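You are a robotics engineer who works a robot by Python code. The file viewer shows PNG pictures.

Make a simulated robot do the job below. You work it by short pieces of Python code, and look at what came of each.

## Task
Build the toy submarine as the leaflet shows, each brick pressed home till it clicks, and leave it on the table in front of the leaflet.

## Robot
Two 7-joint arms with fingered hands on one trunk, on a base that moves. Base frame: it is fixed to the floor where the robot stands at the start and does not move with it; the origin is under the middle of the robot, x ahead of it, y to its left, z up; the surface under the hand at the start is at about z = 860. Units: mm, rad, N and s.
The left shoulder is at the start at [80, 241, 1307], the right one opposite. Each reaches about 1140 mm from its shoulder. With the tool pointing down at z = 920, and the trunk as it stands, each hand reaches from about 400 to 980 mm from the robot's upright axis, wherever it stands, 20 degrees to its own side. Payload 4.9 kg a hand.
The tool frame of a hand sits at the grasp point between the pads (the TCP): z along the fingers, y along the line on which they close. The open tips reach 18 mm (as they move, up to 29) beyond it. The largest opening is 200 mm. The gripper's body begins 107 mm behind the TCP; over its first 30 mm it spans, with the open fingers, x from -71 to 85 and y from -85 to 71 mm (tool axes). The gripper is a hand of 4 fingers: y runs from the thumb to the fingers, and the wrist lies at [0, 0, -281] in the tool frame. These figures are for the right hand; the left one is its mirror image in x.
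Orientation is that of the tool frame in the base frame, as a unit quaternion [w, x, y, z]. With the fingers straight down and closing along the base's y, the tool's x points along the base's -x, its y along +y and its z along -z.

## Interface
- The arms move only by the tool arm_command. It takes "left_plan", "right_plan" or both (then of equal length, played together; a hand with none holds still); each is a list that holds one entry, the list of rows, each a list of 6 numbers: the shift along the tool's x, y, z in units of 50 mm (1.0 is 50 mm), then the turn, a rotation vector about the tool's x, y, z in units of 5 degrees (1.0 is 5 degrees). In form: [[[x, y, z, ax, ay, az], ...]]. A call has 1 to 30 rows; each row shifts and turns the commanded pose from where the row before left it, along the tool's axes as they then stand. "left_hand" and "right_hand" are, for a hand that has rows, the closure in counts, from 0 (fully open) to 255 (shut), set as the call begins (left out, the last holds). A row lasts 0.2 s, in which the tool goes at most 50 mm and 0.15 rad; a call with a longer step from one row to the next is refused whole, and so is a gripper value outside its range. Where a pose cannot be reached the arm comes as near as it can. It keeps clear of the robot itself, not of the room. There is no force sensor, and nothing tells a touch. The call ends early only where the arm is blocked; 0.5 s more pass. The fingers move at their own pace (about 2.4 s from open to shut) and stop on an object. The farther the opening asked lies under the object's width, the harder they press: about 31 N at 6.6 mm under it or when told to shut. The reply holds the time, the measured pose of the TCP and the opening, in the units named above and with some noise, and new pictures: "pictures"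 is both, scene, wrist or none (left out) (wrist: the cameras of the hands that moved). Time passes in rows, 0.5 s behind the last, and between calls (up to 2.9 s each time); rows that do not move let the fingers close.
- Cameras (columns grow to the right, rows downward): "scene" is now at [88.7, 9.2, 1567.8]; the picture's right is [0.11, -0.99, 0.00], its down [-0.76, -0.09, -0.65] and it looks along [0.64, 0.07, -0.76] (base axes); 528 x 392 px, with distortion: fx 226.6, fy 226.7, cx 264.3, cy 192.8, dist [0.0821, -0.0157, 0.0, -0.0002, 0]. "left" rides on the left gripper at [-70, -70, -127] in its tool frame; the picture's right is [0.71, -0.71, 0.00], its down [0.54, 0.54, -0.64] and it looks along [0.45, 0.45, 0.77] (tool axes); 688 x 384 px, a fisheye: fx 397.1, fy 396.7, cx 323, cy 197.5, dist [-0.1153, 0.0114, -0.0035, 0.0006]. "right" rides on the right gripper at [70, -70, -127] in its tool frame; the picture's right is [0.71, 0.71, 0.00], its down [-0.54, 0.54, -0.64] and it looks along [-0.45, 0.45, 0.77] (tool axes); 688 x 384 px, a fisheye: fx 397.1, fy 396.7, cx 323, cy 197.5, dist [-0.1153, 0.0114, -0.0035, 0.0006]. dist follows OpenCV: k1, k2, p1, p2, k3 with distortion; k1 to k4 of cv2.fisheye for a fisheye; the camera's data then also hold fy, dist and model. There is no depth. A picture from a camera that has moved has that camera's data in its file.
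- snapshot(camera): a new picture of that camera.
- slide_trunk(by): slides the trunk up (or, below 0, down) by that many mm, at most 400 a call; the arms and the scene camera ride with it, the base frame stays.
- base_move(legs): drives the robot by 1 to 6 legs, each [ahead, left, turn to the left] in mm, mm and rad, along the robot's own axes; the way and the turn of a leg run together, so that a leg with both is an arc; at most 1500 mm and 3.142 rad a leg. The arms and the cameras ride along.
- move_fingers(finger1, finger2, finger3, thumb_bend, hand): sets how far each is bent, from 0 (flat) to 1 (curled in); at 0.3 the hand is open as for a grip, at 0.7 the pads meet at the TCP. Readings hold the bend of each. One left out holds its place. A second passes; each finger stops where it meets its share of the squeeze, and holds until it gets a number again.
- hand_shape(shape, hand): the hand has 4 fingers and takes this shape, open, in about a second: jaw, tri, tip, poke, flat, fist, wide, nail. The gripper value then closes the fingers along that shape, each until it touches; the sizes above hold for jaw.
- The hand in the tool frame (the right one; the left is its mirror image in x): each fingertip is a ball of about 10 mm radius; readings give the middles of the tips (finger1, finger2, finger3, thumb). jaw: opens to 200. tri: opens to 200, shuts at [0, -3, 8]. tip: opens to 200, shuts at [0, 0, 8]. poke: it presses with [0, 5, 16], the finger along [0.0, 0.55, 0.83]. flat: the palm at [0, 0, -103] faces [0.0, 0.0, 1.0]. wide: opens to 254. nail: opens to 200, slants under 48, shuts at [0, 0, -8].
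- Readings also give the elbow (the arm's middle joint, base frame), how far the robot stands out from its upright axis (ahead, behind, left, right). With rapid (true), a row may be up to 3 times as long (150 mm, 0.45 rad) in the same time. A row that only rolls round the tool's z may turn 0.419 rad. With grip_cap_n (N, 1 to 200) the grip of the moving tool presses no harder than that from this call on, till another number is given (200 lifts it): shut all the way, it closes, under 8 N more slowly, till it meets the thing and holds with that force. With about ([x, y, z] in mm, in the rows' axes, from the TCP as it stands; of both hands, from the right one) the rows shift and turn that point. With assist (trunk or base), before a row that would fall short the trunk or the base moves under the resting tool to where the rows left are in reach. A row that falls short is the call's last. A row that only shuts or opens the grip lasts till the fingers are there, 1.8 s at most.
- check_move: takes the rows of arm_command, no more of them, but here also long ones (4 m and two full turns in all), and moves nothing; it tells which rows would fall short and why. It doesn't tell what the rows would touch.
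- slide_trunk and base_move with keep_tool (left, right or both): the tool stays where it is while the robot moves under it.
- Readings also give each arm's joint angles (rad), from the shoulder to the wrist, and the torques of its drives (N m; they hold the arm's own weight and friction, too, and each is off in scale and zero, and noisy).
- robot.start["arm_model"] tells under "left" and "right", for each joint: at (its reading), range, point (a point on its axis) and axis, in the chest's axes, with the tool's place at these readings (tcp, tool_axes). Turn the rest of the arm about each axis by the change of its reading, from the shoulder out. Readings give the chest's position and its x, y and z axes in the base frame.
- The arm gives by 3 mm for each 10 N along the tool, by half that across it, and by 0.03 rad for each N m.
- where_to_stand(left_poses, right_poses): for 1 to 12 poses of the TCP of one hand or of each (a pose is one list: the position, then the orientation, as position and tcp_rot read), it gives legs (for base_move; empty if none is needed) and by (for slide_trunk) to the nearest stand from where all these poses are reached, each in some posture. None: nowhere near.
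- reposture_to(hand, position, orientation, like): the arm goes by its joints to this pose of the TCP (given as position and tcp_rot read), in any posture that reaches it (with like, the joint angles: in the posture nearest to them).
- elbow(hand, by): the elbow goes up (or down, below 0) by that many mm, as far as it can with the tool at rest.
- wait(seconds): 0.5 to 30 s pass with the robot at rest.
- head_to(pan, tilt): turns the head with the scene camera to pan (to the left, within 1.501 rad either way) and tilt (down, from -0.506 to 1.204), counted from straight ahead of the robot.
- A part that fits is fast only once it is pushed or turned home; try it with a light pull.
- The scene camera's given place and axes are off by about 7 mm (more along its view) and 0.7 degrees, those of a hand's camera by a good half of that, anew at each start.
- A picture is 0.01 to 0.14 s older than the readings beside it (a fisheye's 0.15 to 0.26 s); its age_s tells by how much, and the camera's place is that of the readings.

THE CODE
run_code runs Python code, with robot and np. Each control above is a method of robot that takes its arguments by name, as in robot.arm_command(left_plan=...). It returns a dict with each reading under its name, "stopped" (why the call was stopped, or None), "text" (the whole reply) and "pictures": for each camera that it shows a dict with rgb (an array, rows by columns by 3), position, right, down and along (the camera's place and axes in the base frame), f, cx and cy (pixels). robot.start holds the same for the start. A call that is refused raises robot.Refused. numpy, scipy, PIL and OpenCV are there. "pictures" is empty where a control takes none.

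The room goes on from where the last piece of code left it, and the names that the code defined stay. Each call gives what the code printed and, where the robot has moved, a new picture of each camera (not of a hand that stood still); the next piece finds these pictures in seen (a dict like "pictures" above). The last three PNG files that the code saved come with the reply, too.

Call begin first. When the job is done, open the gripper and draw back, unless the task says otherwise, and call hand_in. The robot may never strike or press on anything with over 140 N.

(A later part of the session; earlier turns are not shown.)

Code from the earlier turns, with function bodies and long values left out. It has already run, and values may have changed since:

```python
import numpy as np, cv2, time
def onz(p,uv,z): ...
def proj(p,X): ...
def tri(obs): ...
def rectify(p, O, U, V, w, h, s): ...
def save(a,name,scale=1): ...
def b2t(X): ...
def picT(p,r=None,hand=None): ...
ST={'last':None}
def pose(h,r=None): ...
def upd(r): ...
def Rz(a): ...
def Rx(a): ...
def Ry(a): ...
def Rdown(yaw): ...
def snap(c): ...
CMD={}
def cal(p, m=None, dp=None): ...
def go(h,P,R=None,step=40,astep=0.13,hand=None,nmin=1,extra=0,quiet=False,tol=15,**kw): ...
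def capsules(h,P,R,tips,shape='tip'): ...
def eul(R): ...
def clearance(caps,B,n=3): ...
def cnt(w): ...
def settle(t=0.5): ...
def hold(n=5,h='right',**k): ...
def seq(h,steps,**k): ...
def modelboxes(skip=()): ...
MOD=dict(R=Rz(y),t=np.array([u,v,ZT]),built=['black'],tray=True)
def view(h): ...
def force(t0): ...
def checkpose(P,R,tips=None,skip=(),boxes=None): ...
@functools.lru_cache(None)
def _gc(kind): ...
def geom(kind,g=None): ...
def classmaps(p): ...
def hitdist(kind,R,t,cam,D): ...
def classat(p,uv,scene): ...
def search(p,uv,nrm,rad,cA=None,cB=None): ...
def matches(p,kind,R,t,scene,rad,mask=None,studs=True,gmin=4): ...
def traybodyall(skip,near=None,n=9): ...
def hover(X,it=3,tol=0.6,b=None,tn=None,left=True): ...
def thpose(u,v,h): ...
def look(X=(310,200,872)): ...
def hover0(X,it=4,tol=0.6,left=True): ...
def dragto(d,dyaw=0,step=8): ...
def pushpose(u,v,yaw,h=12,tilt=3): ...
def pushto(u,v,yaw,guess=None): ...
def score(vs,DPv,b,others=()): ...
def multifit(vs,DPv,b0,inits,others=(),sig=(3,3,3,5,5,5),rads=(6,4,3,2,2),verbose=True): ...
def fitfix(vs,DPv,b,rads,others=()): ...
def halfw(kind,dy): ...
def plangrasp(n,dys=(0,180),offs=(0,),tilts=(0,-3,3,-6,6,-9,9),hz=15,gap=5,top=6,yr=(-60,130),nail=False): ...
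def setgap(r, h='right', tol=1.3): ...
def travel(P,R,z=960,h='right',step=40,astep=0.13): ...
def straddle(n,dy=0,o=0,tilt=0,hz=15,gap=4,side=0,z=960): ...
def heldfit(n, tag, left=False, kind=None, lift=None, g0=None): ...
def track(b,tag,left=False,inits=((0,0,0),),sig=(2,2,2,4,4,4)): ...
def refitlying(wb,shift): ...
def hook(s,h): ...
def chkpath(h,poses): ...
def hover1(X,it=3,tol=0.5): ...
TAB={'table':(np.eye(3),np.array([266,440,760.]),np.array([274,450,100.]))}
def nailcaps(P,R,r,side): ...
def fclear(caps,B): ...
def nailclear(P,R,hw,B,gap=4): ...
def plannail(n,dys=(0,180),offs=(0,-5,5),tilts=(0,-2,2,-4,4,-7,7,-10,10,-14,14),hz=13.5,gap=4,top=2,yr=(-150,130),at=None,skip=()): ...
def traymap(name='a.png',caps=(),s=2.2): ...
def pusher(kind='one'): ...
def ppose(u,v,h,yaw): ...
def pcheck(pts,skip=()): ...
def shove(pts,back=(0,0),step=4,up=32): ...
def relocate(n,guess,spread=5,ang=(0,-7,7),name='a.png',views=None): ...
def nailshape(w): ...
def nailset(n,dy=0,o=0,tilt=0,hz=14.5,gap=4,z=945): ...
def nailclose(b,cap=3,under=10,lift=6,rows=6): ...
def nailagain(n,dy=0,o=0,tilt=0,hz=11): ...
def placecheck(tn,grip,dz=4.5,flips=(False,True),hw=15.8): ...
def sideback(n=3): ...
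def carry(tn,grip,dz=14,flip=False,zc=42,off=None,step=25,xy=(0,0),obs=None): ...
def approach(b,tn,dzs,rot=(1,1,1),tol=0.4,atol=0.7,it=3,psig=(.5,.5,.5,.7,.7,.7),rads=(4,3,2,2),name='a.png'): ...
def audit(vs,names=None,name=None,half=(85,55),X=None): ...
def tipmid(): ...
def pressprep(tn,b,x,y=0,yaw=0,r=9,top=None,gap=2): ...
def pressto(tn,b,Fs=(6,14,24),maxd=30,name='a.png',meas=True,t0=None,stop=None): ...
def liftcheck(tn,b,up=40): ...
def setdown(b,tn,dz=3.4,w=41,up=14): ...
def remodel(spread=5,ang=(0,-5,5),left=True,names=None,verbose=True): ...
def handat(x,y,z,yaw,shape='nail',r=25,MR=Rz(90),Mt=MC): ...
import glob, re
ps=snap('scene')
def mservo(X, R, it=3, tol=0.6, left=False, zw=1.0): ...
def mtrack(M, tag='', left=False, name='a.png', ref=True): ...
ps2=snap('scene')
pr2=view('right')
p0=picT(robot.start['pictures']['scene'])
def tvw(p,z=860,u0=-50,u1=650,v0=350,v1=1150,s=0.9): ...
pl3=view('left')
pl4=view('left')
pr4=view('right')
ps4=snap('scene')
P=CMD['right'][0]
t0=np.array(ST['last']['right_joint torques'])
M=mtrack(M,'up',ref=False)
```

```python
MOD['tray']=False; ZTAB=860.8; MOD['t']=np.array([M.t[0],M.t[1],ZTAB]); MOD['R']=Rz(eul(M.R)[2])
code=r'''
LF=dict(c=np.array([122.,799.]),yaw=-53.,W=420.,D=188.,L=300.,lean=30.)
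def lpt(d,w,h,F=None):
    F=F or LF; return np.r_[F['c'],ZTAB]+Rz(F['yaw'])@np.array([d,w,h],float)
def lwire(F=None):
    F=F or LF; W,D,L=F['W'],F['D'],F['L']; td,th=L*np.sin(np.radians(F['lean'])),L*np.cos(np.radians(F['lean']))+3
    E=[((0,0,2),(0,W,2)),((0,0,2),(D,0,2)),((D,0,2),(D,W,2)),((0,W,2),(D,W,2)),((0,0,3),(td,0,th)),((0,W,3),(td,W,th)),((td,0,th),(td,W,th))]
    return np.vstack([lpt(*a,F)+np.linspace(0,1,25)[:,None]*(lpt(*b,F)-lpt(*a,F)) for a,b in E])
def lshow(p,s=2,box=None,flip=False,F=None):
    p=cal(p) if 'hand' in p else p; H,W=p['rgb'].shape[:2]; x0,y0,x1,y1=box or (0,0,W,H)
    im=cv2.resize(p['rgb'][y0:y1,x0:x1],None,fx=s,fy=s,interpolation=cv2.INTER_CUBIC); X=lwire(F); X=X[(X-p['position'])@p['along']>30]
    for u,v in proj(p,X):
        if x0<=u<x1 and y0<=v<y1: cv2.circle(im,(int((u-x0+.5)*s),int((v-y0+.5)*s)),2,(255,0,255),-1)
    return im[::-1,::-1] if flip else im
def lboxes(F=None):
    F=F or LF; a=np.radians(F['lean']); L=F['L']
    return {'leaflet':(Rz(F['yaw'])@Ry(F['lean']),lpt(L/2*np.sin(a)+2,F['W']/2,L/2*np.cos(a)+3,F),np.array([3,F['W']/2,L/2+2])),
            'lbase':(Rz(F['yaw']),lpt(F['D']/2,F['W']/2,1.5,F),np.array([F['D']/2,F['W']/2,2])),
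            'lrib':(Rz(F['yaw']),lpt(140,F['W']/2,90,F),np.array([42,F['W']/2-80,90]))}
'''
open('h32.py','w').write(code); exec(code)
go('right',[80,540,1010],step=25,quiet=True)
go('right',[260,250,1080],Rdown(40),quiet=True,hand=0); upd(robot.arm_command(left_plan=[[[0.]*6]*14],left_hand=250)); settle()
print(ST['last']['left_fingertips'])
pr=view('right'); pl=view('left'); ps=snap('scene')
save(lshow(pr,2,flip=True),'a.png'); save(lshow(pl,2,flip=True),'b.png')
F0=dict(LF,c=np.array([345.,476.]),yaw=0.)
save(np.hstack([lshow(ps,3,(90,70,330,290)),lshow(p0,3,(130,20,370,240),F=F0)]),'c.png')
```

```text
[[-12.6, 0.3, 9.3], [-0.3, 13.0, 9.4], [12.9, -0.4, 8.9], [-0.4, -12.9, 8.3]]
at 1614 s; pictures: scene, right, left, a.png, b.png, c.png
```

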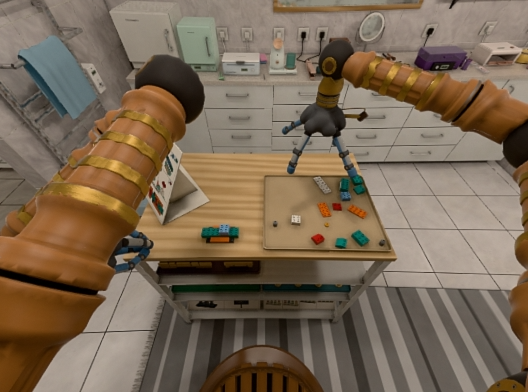

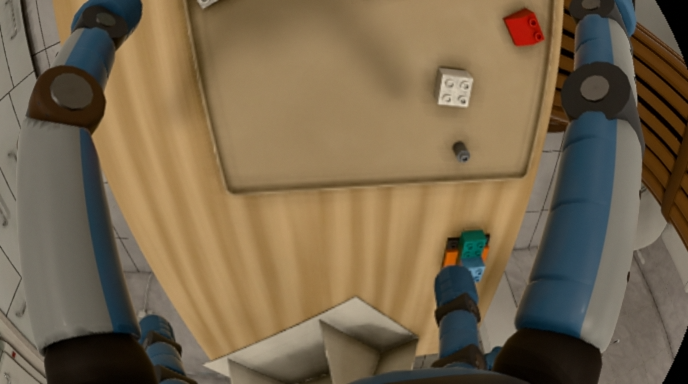

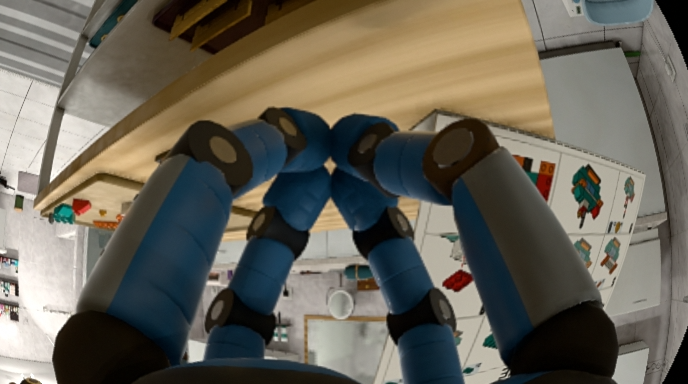

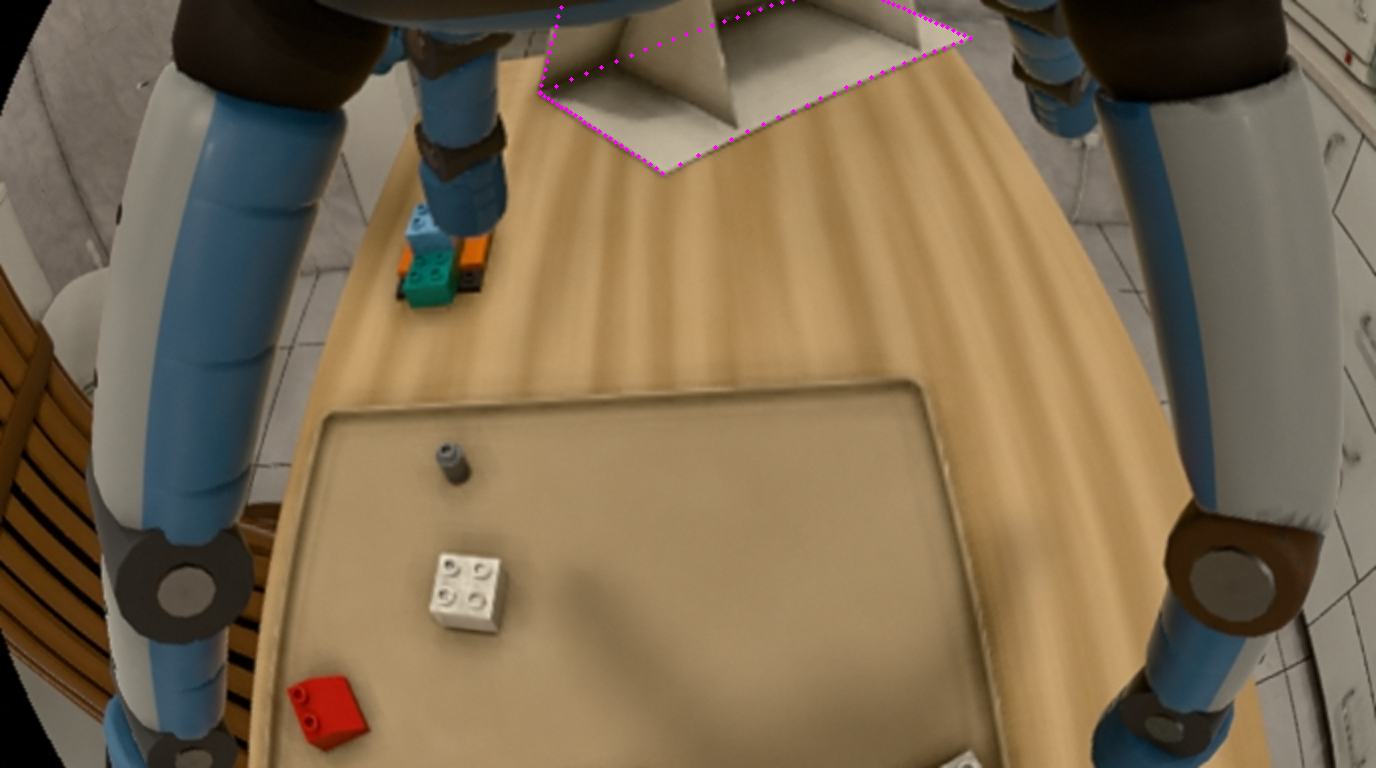

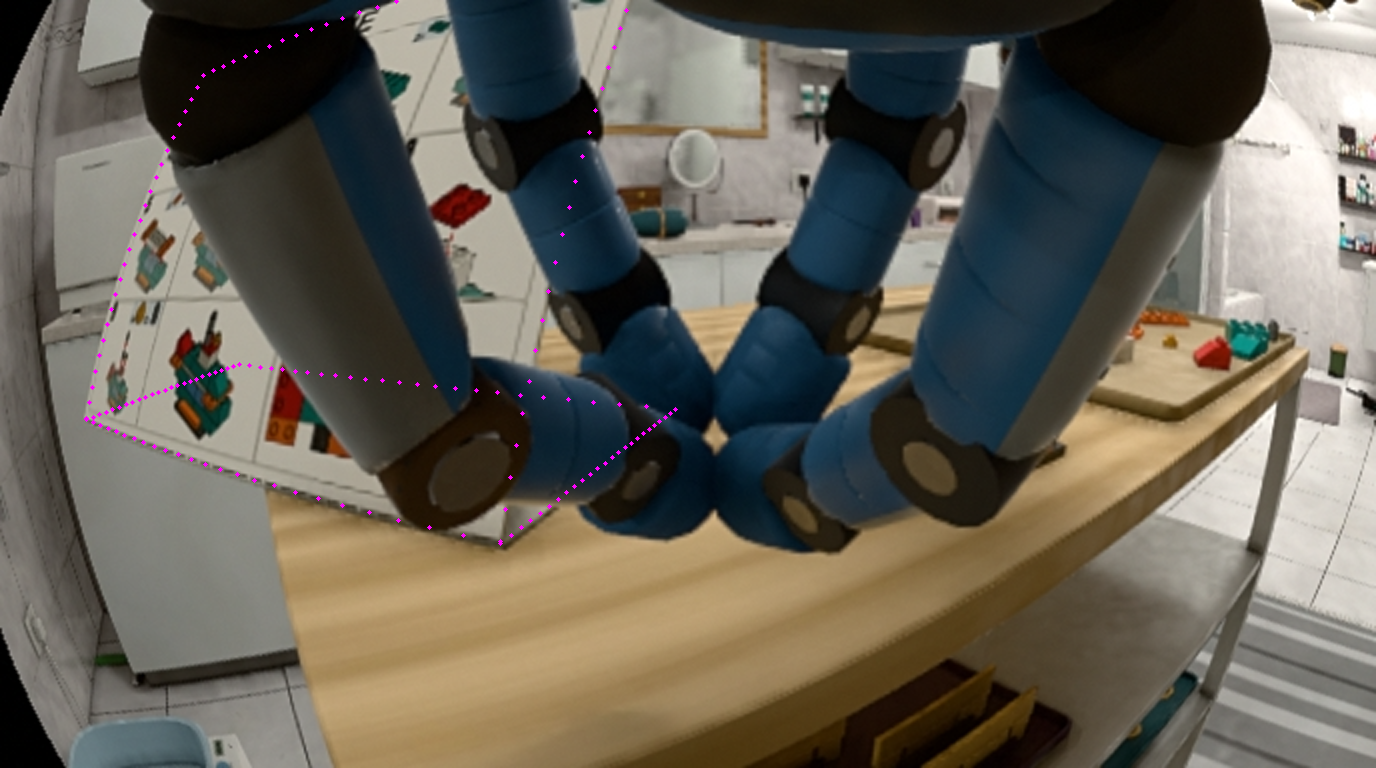

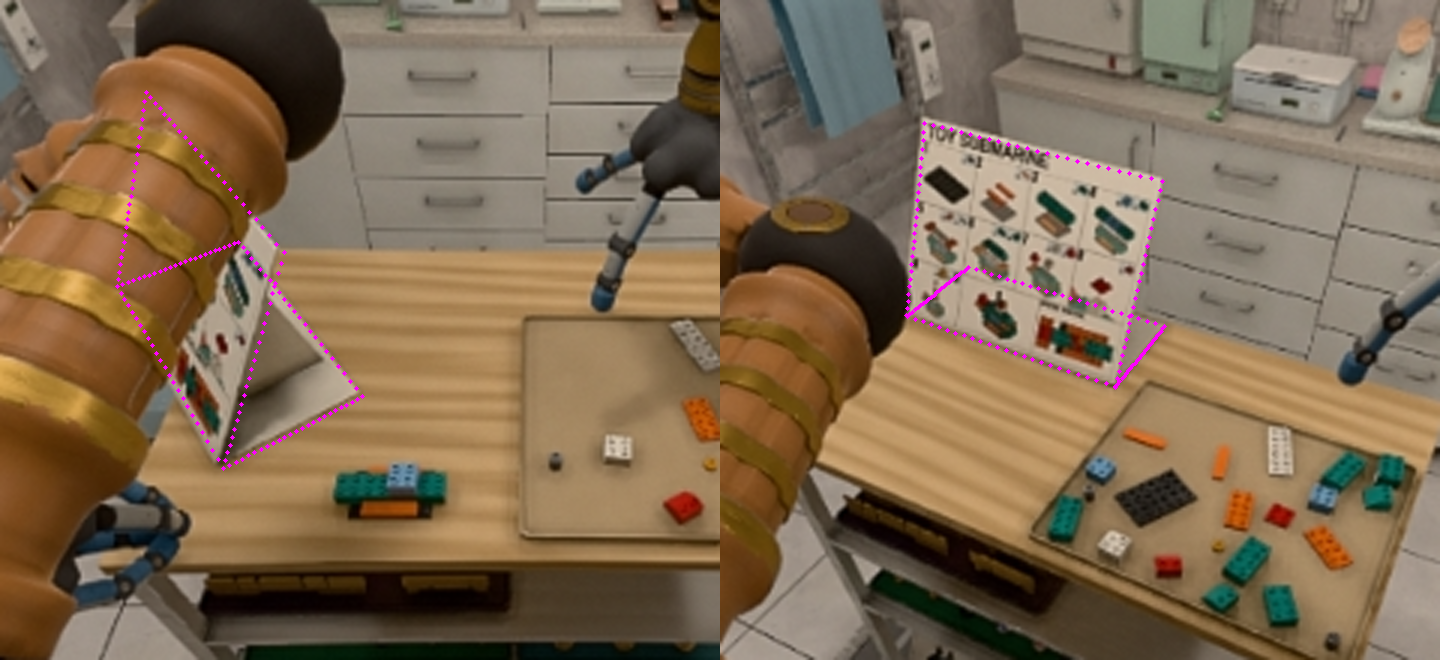

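```python
RL0=CMD['left'][1]; az0=np.degrees(np.arctan2(RL0[1,2],RL0[0,2])); print('az',az0,'tilt',np.degrees(np.arccos(-RL0[2,2])))
def lpush(F,w=45,h=55,gap=0,az=None):
    R=Rz((F['yaw']*.7-5 if az is None else az)-az0)@RL0
    c=lpt(h*np.tan(np.radians(30))-1.7-16-gap,w,h,F); return c-R@[0,0,9],R
def linterp(A,B,s):
    th=B['yaw']-A['yaw']; Mx=Rz(th)[:2,:2]; pole=np.linalg.solve(np.eye(2)-Mx,B['c']-Mx@A['c'])
    return dict(A,c=pole+Rz(th*s)[:2,:2]@(A['c']-pole),yaw=A['yaw']+th*s)
FA=dict(LF)
way=[lpush(FA,gap=60,h=75),lpush(FA,gap=20)]+[lpush(linterp(FA,F0,s)) for s in np.linspace(0,1,11)]
tl=np.array(ST['last']['left_fingertips'])
for P,R in way: print(P,clearance(capsules('left',P,R,tl),{**modelboxes(),**TAB},2),P+R@[-70,-70,-127])
print(chkpath('left',way))
```

```text
az -36.14463529974608 tilt 35.92393315862353
[133.32 857.09 943.09] [(59.9, 'table', 'f1'), (198.4, 'MhullF', 'f2')] [ 18.98 961.26 987.85]
[150.44 834.37 923.09] [(39.9, 'table', 'f1'), (174.4, 'MhullF', 'f2')] [ 36.1  938.54 967.85]
[162.48 818.4  923.09] [(39.9, 'table', 'f1'), (163.3, 'MhullF', 'f2')] [ 48.14 922.56 967.85]
[168.2  782.22 923.09] [(39.9, 'table', 'f1'), (135.0, 'MhullF', 'f2')] [ 47.36 878.77 967.85]
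[177.24 746.72 923.09] [(39.9, 'table', 'f1'), (103.8, 'MhullF', 'f1')] [ 50.4  835.25 967.85]
[189.51 712.22 923.09] [(39.9, 'table', 'f1'), (72.6, 'MhullF', 'f1')] [ 57.21 792.36 967.85]
[204.9  679.   923.09] [(39.9, 'table', 'f1'), (55.5, 'MhullF', 'f1')] [ 67.69 750.41 967.85]
[223.29 647.36 923.09] [(39.9, 'table', 'f1'), (62.3, 'MhullF', 'f1')] [ 81.75 709.74 967.85]
[244.51 617.54 923.09] [(39.9, 'table', 'f1'), (74.2, 'MblueR', 'f1')] [ 99.23 670.63 967.85]
[268.39 589.82 923.09] [(39.9, 'table', 'f1'), (90.3, 'MblueR', 'f1')] [119.98 633.4  967.85]
[294.71 564.43 923.09] [(39.9, 'table', 'f1'), (112.9, 'MblueR', 'f1')] [143.79 598.31 967.85]
[323.26 541.58 923.09] [(39.9, 'table', 'f1'), (139.4, 'MblueR', 'palm')] [170.47 565.62 967.85]
[353.79 521.46 923.09] [(39.9, 'table', 'f1'), (161.7, 'MblueR', 'palm')] [199.76 535.57 967.85]
left hand would fall short: row 10, 11, 12, 13, 14 (row 10: joint 2, 3, 7 at its end (1 is at the shoulder); short by 14.0 mm and 0.035 rad; another posture of the arm reaches the last pose; with assist the robot looks for a place from which the rows are in reach)
at 1614 s; pictures: scene
```

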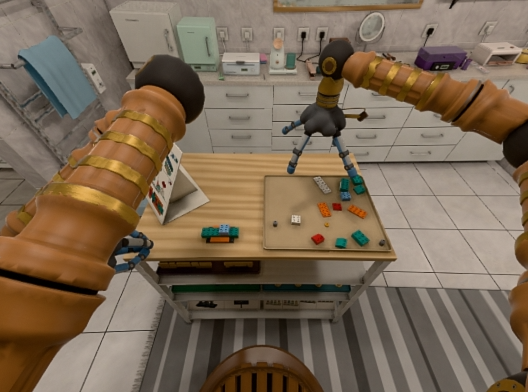

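```python
am=robot.start['arm_model']['left']; print(am.keys() if isinstance(am,dict) else type(am))
try: print([j['range'] for j in am['joints']])
except Exception as e: print(am)
for a0,a1 in ((-45,-36),(-45,-25),(-50,-45)):
    way=[lpush(FA,gap=60,h=75,az=a0),lpush(FA,gap=20,az=a0)]+[lpush(linterp(FA,F0,s),az=a0+(a1-a0)*s) for s in np.linspace(0,1,11)]
    print(a0,a1,chkpath('left',way))
    for s,(P,R) in ((0,way[2]),(1,way[-1])):
        print('  ',fclear(capsules('left',P,R,tl),lboxes(linterp(FA,F0,s))))
```

```text
dict_keys(['at', 'range', 'point', 'axis', 'slides', 'tcp', 'tool_axes'])
{'at': [-0.0459, 1.51215, 1.46416, 1.57219, -1.52437, -1.67813, 0.04869], 'range': [[-1.8675, 1.8675], [-1.15192, 2.16421], [-2.56563, 2.56563], [0.03491, 2.56563], [-2.86234, 2.86234], [-2.00713, 2.00713], [-3.00197, 3.00197]], 'point': [[100.3, 240.9, 106.1], [98.7, 240.9, -4.2], [232.4, 234.8, -13.9], [546.5, 261.5, -32.4], [594.6, 390.9, -21.4], [609.2, 669.6, 8.2], [607.3, 669.6, -61.7]], 'axis': [[0.0144, 0.0, 0.9999], [-0.0459, -0.9989, 0.0006], [-0.9963, 0.0458, 0.0729], [0.0675, -0.1091, 0.9917], [-0.052, -0.993, -0.1057], [0.9984, -0.0495, -0.0266], [0.0267, 0.0002, 0.9996]], 'slides': [False, False, False, False, False, False, False], 'tcp': [601.7, 669.6, -272.4], 'tool_axes': [[-0.9996, 0.0008, 0.0267], [0.0008, 1.0, -0.0002], [-0.0267, -0.0002, -0.9996]]}
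-45 -36 left hand would fall short: row 12, 13, 14 (row 12: joint 3, 7 at its end (1 is at the shoulder); short by 37.0 mm and 0.017 rad; another posture of the arm reaches the last pose; with assist the robot looks for a place from which the rows are in reach)
   [(2.7, 'leaflet'), (-4.5, 'leaflet'), (-1.8, 'leaflet'), (6.0, 'leaflet')]
   [(7.3, 'leaflet'), (2.6, 'leaflet'), (-6.6, 'leaflet'), (-0.8, 'leaflet')]
-45 -25 left hand would fall short: row 11, 12, 13, 14 (row 11: joint 3, 7 at its end (1 is at the shoulder); short by 23.0 mm and 0.017 rad; another posture of the arm reaches the last pose; with assist the robot looks for a place from which the rows are in reach)
   [(2.7, 'leaflet'), (-4.5, 'leaflet'), (-1.8, 'leaflet'), (6.0, 'leaflet')]
   [(6.6, 'leaflet'), (0.6, 'leaflet'), (-5.8, 'leaflet'), (1.1, 'leaflet')]
-50 -45 left hand would fall short: row 12, 13, 14 (row 12: joint 3, 7 at its end (1 is at the shoulder); short by 25.0 mm and 0.017 rad; another posture of the arm reaches the last pose; with assist the robot looks for a place from which the rows are in reach)
   [(3.4, 'leaflet'), (-3.9, 'leaflet'), (-2.5, 'leaflet'), (5.4, 'leaflet')]
   [(7.7, 'leaflet'), (4.2, 'leaflet'), (-6.9, 'leaflet'), (-2.5, 'leaflet')]
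at 1614 s; pictures: scene
```

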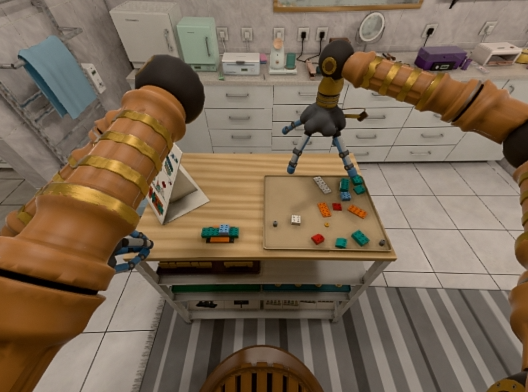

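```python
a0,a1=-45,-25
go('left',*lpush(FA,gap=60,h=75,az=a0),step=20); go('left',*lpush(FA,gap=15,az=a0),step=10)
for s in (0,.1,.2,.3): go('left',*lpush(linterp(FA,F0,s),az=a0+(a1-a0)*s),step=5,quiet=True)
settle(); LF.update(linterp(FA,F0,.3)); print(LF,pose('left')[0]-CMD['left'][0])
pr=view('right'); pl=view('left'); ps=snap('scene')
save(lshow(pr,2,flip=True),'a.png'); save(lshow(pl,2,flip=True),'b.png')
```

```text
left at [134.54 858.2  946.1 ] err [1.04 0.91 3.01] aerr [ 0.02  0.1  -0.06] w 4.5
left at [155.35 831.01 925.  ] err [1.71 0.44 1.91] aerr [ 0.07 -0.03 -0.13] w 4.5
{'c': array([155.68, 682.09]), 'yaw': -37.1, 'W': 420.0, 'D': 188.0, 'L': 300.0, 'lean': 30.0} [ 1.2  -1.08  3.81]
at 1625 s; pictures: scene, left, a.png, b.png
```

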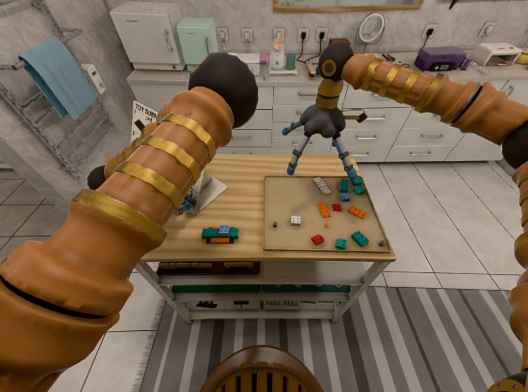

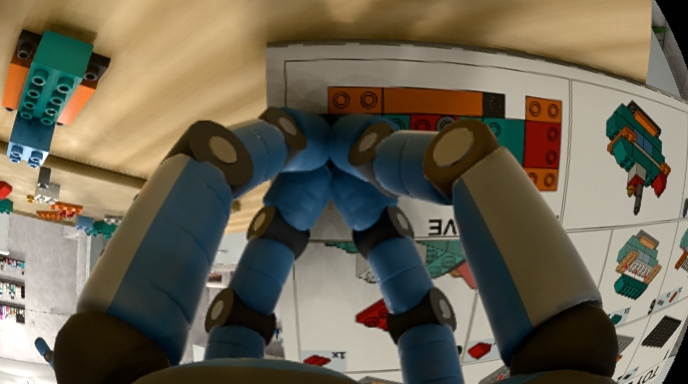

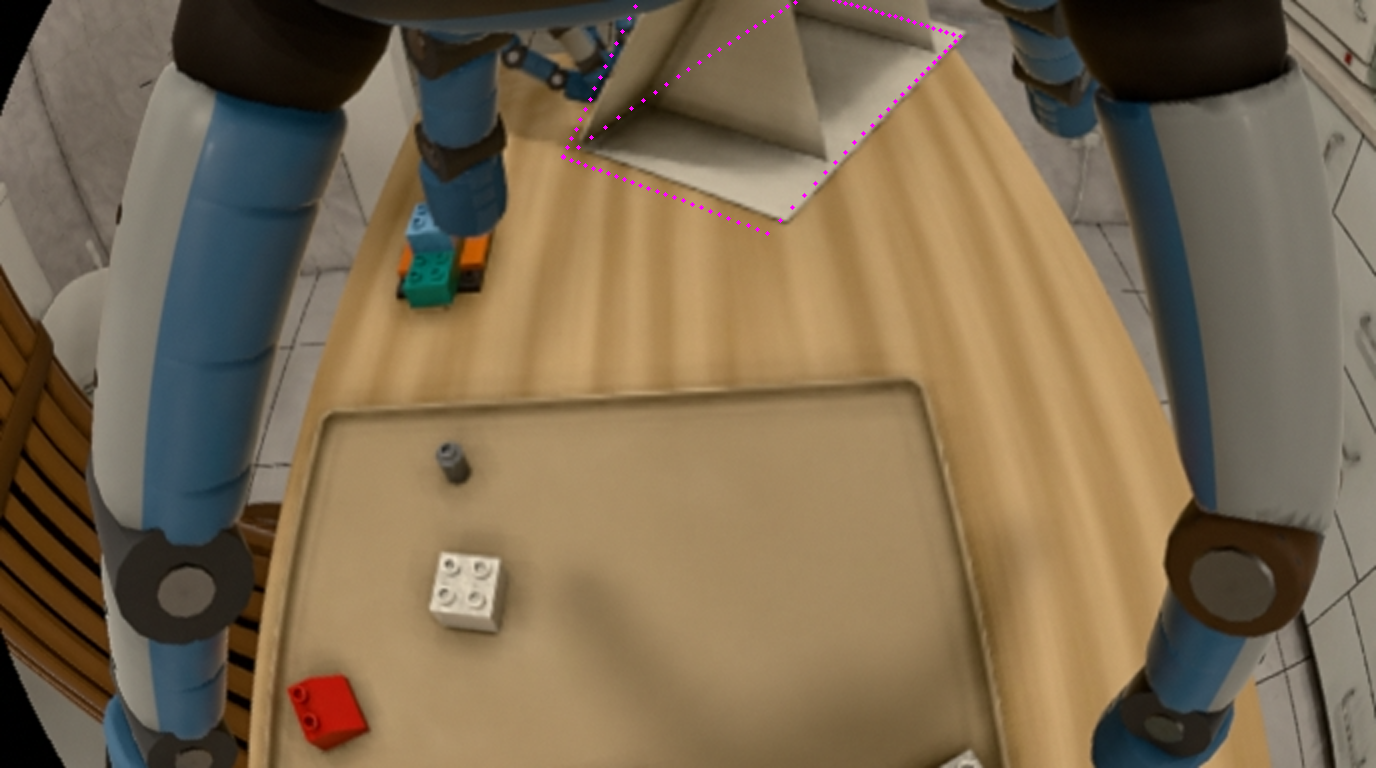

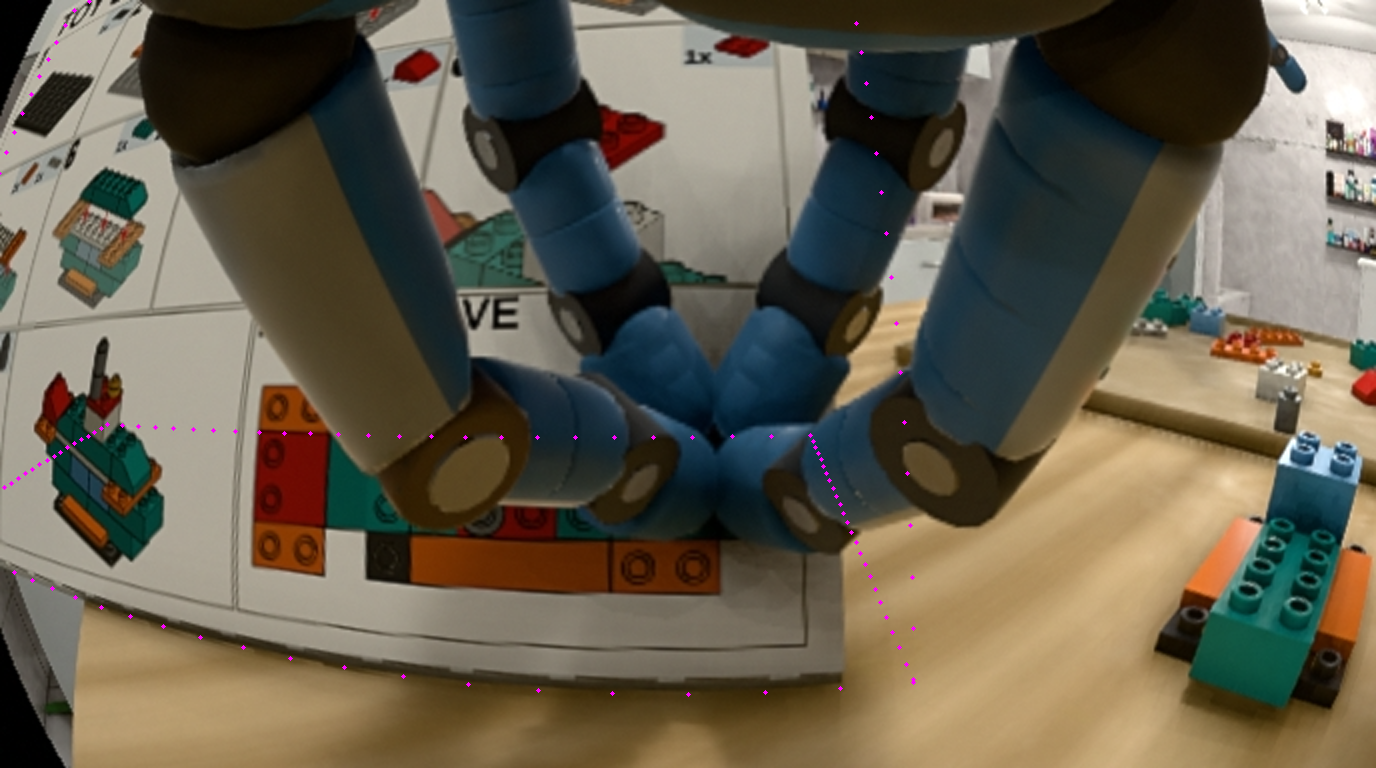

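```python
def lcorn(p,fr,bk,s=2):
    uv=[[688-(x+.5)/s-.5,384-(y+.5)/s-.5] for x,y in (fr,bk)]; X=onz(cal(p),uv,ZTAB+2); d=X[1]-X[0]
    LF['yaw']=float(np.degrees(np.arctan2(d[1],d[0]))); LF['c']=X[0,:2]; print('leaflet',LF['c'],LF['yaw'],np.linalg.norm(d),'centre',lpt(94,210,0)[:2],'was',lpt(94,210,0,F0)[:2])
lcorn(pr,(580,148),(788,221))
FA=dict(LF); azs=lambda F:-45+(F['yaw']+53)/53*18
go('left',*lpush(FA,w=30,gap=20,az=azs(FA)),step=8,quiet=True); go('left',*lpush(FA,w=70,gap=15,az=azs(FA)),step=10,quiet=True)
way=[lpush(F,w=70,gap=2,az=azs(F)) for F in [linterp(FA,F0,s) for s in (0,.1,.2,.3,.4,.5)]]
print(chkpath('left',way))
for P,R in way: go('left',P,R,step=5,quiet=True)
settle(); LF.update(linterp(FA,F0,.5)); print(LF,pose('left')[0]-CMD['left'][0])
pr=view('right'); pl=view('left'); ps=snap('scene')
save(lshow(pr,2,flip=True),'a.png')
```

```text
leaflet [168.41 693.83] -36.37143771441437 190.44395934650066 centre [368.64 807.18] was [439. 686.]
every row is in reach
{'c': array([239.28, 570.78]), 'yaw': -18.185718857207185, 'W': 420.0, 'D': 188.0, 'L': 300.0, 'lean': 30.0} [-0.66 -0.39  2.31]
at 1636 s; pictures: scene, left, a.png
```

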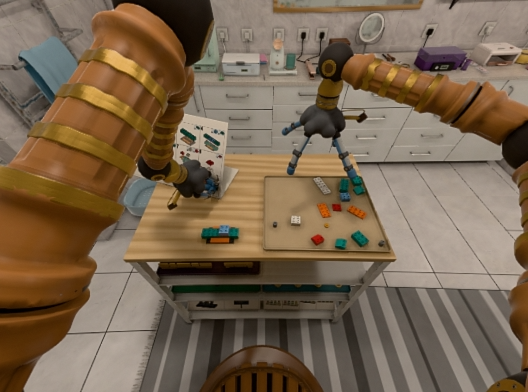

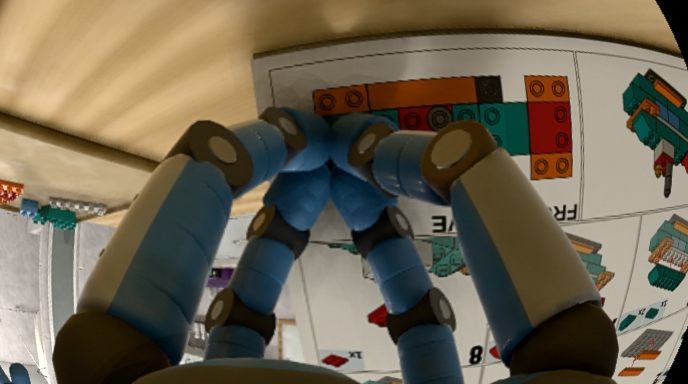

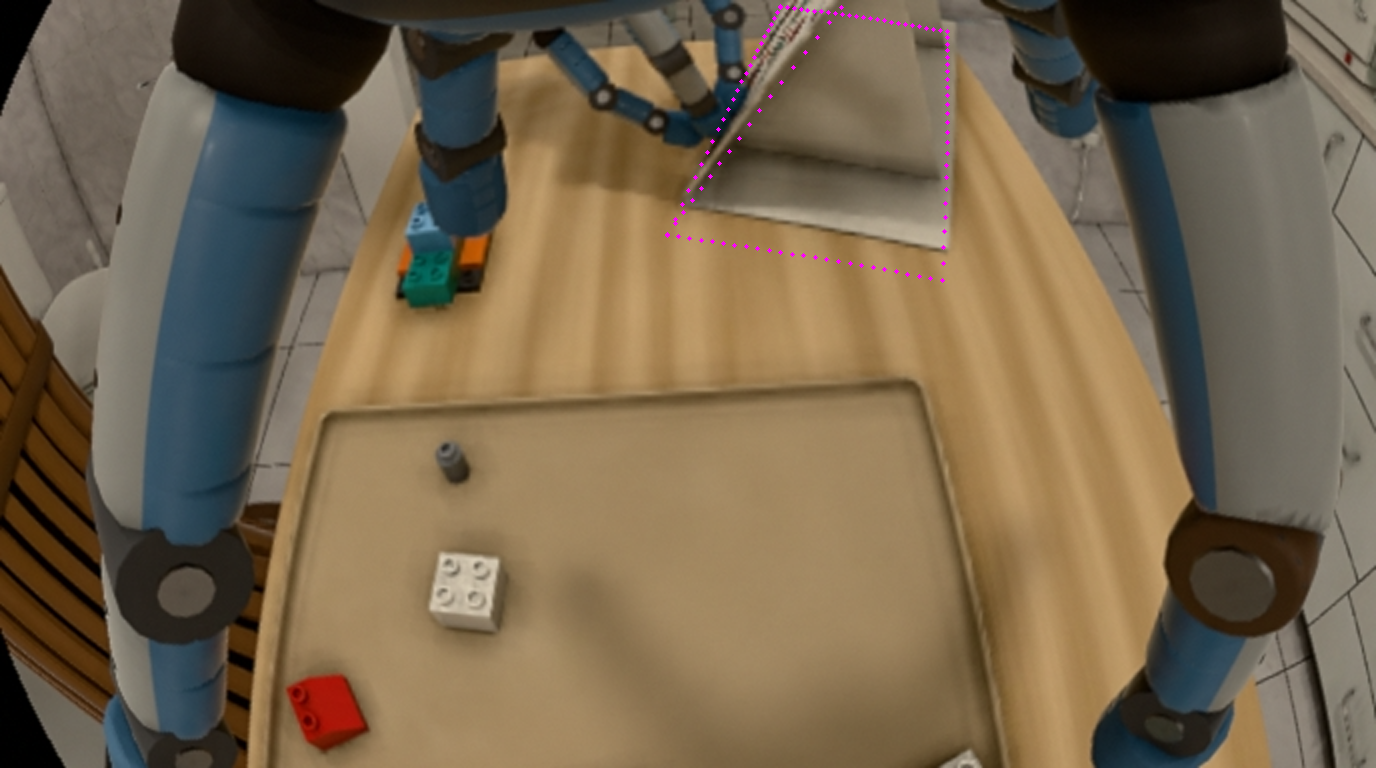

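```python
lcorn(pr,(681,207),(947,250)); FA=dict(LF)
def Rleft(az,tilt):
    R=Rz(-az0)@RL0; return Rz(az)@Ry(-(tilt-35.92))@R
print(Rleft(-25,55)[:,2])
def lside(F,dw,h=90,dd=14,az=-30,tilt=50):
    R=Rleft(az,tilt); c=lpt(h*np.tan(np.radians(30))+dd,420+dw,h,F); return c-R@[0,0,9],R
for az,tilt in ((-30,50),(-40,45),(-25,55)):
    way=[lpush(FA,w=45,gap=50,az=azs(FA)),lside(FA,-150,dd=-90,az=az,tilt=tilt),lside(FA,55,dd=-80,az=az,tilt=tilt),lside(FA,55,az=az,tilt=tilt),lside(FA,-70,az=az,tilt=tilt)]
    print(az,tilt,chkpath('left',way),[clearance(capsules('left',P,R,tl),{**lboxes(),**TAB},1) for P,R in way[:4]+[lside(FA,25,az=az,tilt=tilt)]],way[1][0]+way[1][1]@[-70,-70,-127])
```

```text
leaflet [249.66 601.12] -18.163644915461248 190.24618926475708 centre [404.44 771.35] was [439. 686.]
[ 0.74 -0.35 -0.57]
-30 50 left hand would fall short: row 4, 5, 6, 7 (row 4: joint 3, 7 at its end (1 is at the shoulder); short by 30.0 mm and 0.0 rad; another posture of the arm reaches the last pose; with assist the robot looks for a place from which the rows are in reach) [[(39.9, 'leaflet', 'f3')], [(61.7, 'leaflet', 'f3')], [(69.4, 'leaflet', 'f2')], [(24.9, 'leaflet', 'f2')], [(-1.3, 'leaflet', 'f2')]] [152.66 953.98 962.37]
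-40 45 left hand would fall short: row 4, 5, 6, 7 (row 4: joint 3, 7 at its end (1 is at the shoulder); short by 69.0 mm and 0.0 rad; another posture of the arm reaches the last pose; with assist the robot looks for a place from which the rows are in reach) [[(39.9, 'leaflet', 'f3')], [(59.8, 'leaflet', 'f3')], [(69.8, 'leaflet', 'f2')], [(26.4, 'leaflet', 'f2')], [(-0.7, 'leaflet', 'f2')]] [170.79 976.82 976.96]
-25 55 left hand would fall short: row 5, 6, 7 (row 5: joint 3, 7 at its end (1 is at the shoulder); short by 93.0 mm and 0.017 rad; another posture of the arm reaches the last pose; with assist the robot looks for a place from which the rows are in reach) [[(39.9, 'leaflet', 'f3')], [(63.1, 'leaflet', 'f3')], [(69.6, 'leaflet', 'f2')], [(24.6, 'leaflet', 'f2')], [(-1.4, 'leaflet', 'f2')]] [145.52 941.17 947.7 ]
at 1636 s; pictures: scene
```

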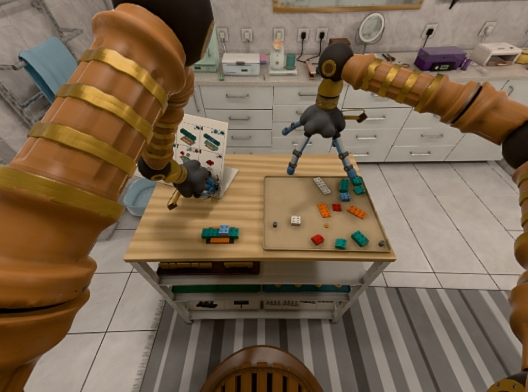

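```python
def lside(F,dw,h=90,dd=14,az=-30,tilt=50,roll=0):
    R=Rleft(az,tilt)@Rz(roll); c=lpt(h*np.tan(np.radians(30))+dd,420+dw,h,F); return c-R@[0,0,9],R
print(ST['last']['left_joint angles'])
for roll in (-90,90):
  for az,tilt in ((-40,45),(-30,50)):
    k=dict(az=az,tilt=tilt,roll=roll)
    way=[lpush(FA,w=45,gap=50,az=azs(FA)),lside(FA,-150,dd=-120,**k),lside(FA,55,dd=-80,**k),lside(FA,55,**k),lside(FA,-70,**k)]
    print(roll,az,tilt,chkpath('left',way),way[1][1]@[-70,-70,-127])
```

```text
[-0.372, 2.068, 2.573, 1.99, -0.984, -0.857, 3.04]
-90 -40 45 left hand would fall short: row 2, 3, 4, 5, 6, 7, 8, 9 (row 2: joint 3, 7 at its end (1 is at the shoulder); short by 42.0 mm and 0.279 rad; another posture of the arm reaches the last pose; with assist the robot looks for a place from which the rows are in reach) [-132.77  -17.82   89.35]
-90 -30 50 left hand would fall short: row 2, 3, 4, 5, 6, 7, 8, 9, 10 (row 2: joint 3, 7 at its end (1 is at the shoulder); short by 29.0 mm and 0.209 rad; another posture of the arm reaches the last pose; with assist the robot looks for a place from which the rows are in reach) [-134.11  -36.88   81.14]
90 -40 45 every row is in reach [ -4.82 133.27  90.24]
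90 -30 50 every row is in reach [-34.41 134.17  82.11]
at 1636 s; pictures: scene
```

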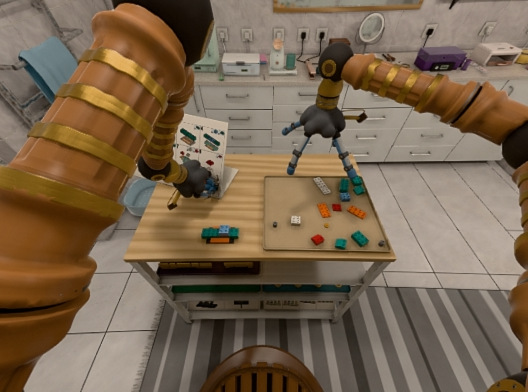

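```python
print('towel',tri([(p0,(402/2.4,156/2.4)),(ps,(137/2,233/2))]),'box',tri([(p0,(485/2.4,125/2.4)),(ps,(205/2,183/2))]))
k=dict(az=-40,tilt=45,roll=90)
way=[lpush(FA,w=45,gap=50,az=azs(FA)),lside(FA,-150,dd=-120,**k),lside(FA,55,dd=-80,**k),lside(FA,50,**k)]
go('left',*way[0],step=10,quiet=True); go('left',*way[1],step=25,quiet=True); go('left',*way[2],step=25,quiet=True); go('left',*way[3],step=10); settle()
print(ST['last']['left_joint angles'],b2t(ST['last']['left_elbow']))
pr=view('right'); pl=view('left'); ps=snap('scene')
save(lshow(pr,2,flip=True),'a.png'); save(lshow(pl,2,flip=True),'b.png')
```

```text
towel (array([ 874.62, 1533.35,  859.24]), [2.45, 2.45]) box (array([1347.58, 1595.01,  792.02]), [1.39, 1.39])
left at [ 456.27 1032.06  958.2 ] err [2.3  0.84 1.04] aerr [-0.17 -0.17 -0.06] w 3.4
[0.398, 1.433, 1.876, 0.478, -0.988, -1.382, 2.175] [  27.54  881.63 1242.4 ]
at 1646 s; pictures: scene, left, a.png, b.png
```

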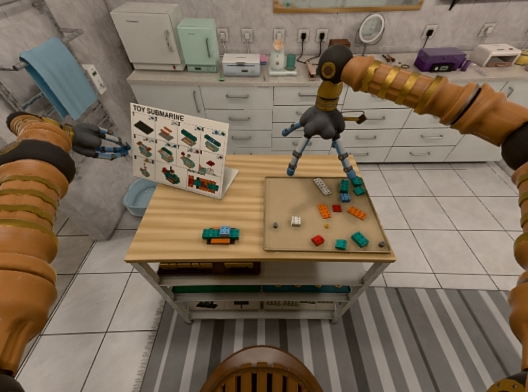

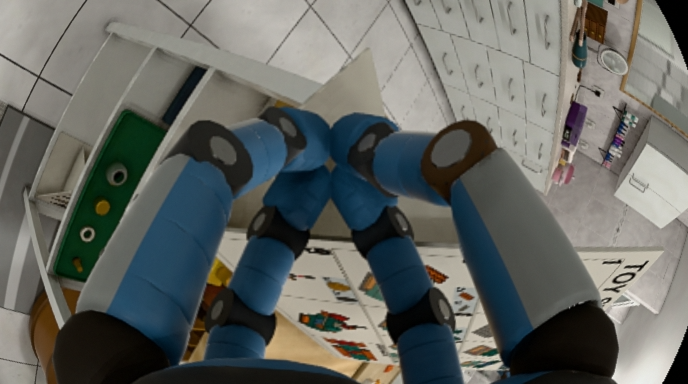

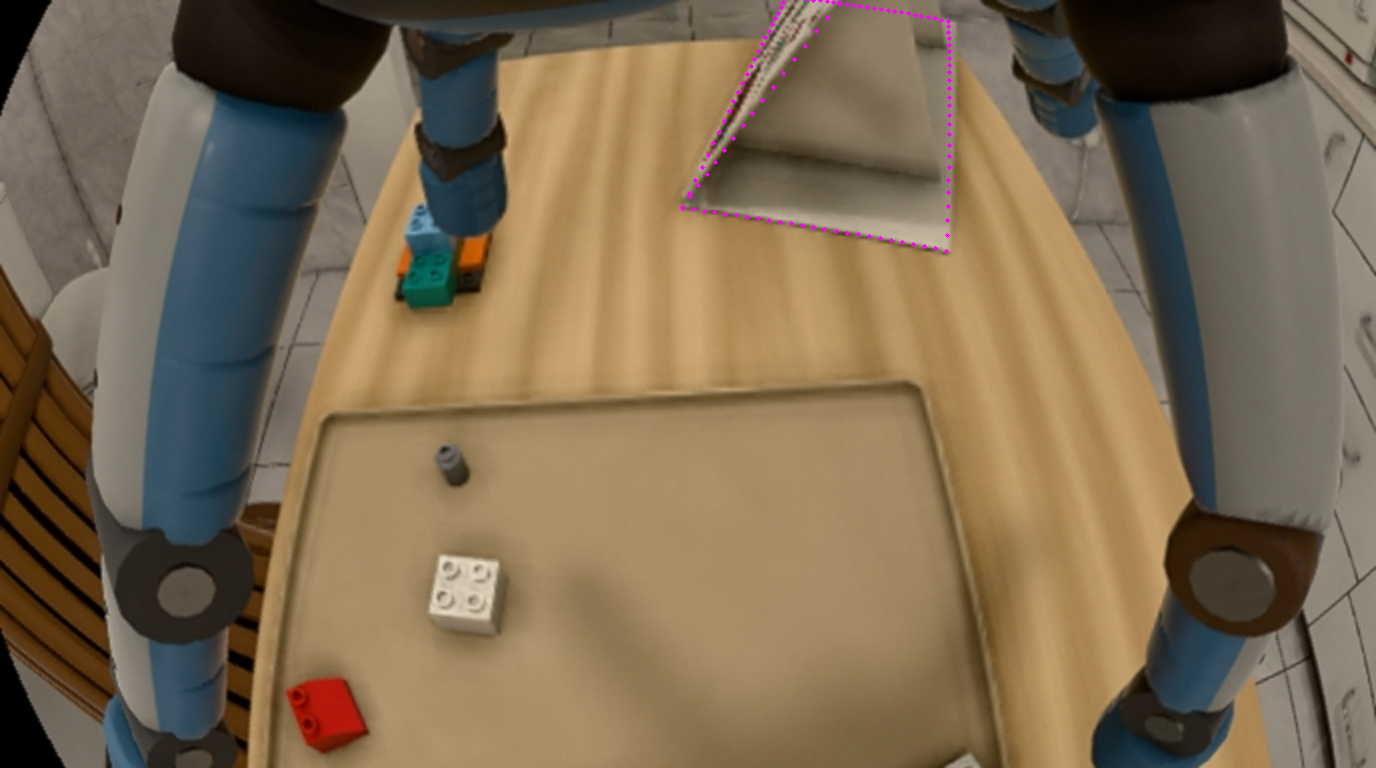

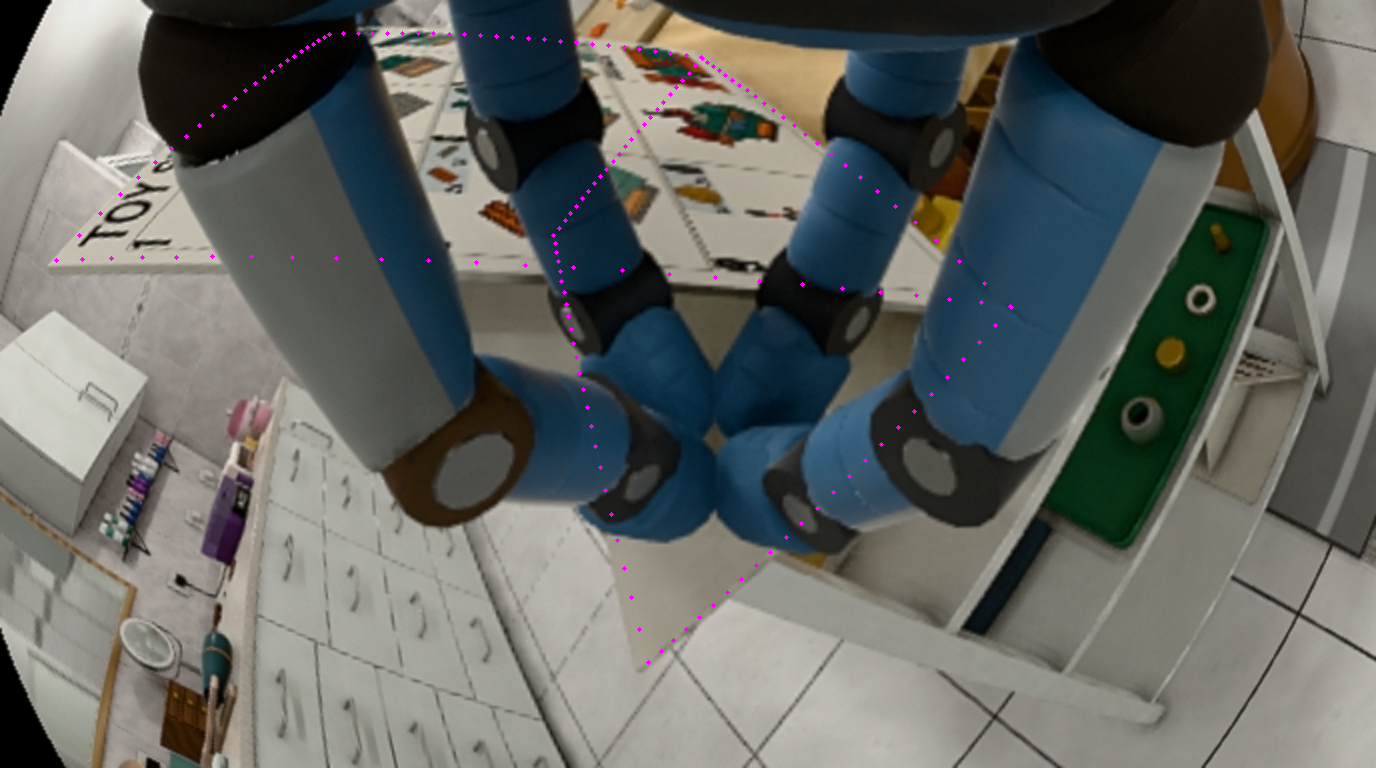

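```python
Pa,Ra=lside(FA,24,**k); go('left',Pa,Ra,step=6,quiet=True)
go('left',Pa+[-20,-48,0],Ra,step=4); settle()
pr=view('right'); pl=view('left'); ps=snap('scene')
save(lshow(pr,2,flip=True,F=F0),'a.png')
```

```text
left at [427.88 957.53 959.3 ] err [ 2.02 -1.    2.14] aerr [ 0.21 -0.08 -0.11] w 3.7
at 1652 s; pictures: scene, left, a.png
```

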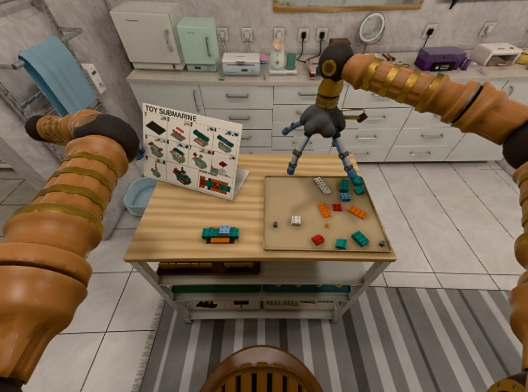

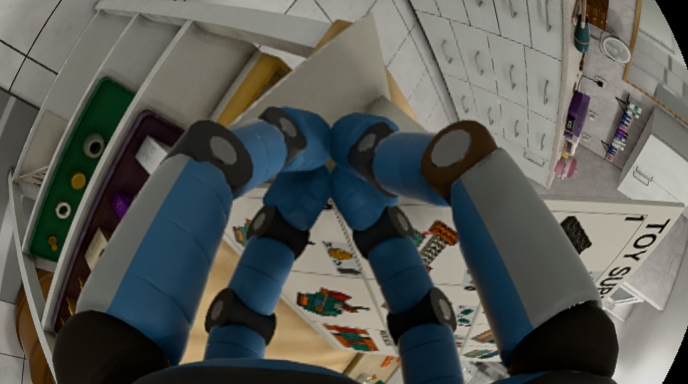

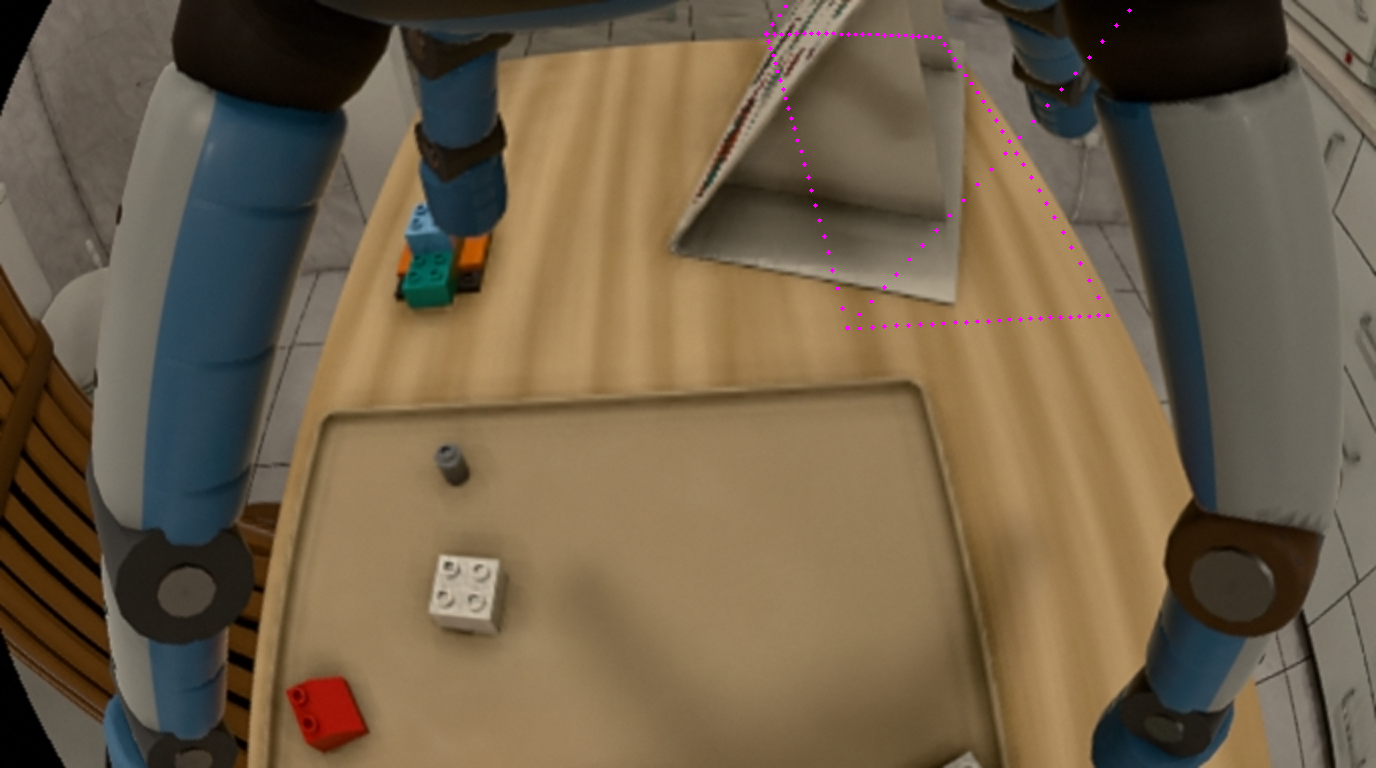

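```python
lcorn(pr,(670,252),(953,303)); FB=dict(LF)
def pole(A,B):
    th=B['yaw']-A['yaw']; Mx=Rz(th)[:2,:2]; p=np.linalg.solve(np.eye(2)-Mx,B['c']-Mx@A['c']); return Rz(A['yaw'])[:2,:2].T@(p-A['c'])
mk=lambda u,v,y:dict(LF,c=np.array([u,v]),yaw=y)
print(pole(mk(122,799,-53),mk(168.4,693.8,-36.4)),pole(mk(168.4,693.8,-36.4),mk(249.7,601.1,-18.2)),'needed',pole(FB,F0))
for pl_ in ((150,370),(110,370)):
    pw=lpt(*pl_,0)[:2]; print('corner after the turn',pw+Rz(-FB['yaw'])[:2,:2]@(FB['c']-pw))
```

```text
leaflet [239.85 555.38] -19.185670184345433 189.9495370113272 centre [397.64 722.82] was [439. 686.]
[145.95 370.54] [142.54 362.81] needed [182.26 350.78]
corner after the turn [353.11 485.53]
corner after the turn [355.33 498.68]
at 1652 s; pictures: none, as the robot has not moved
```

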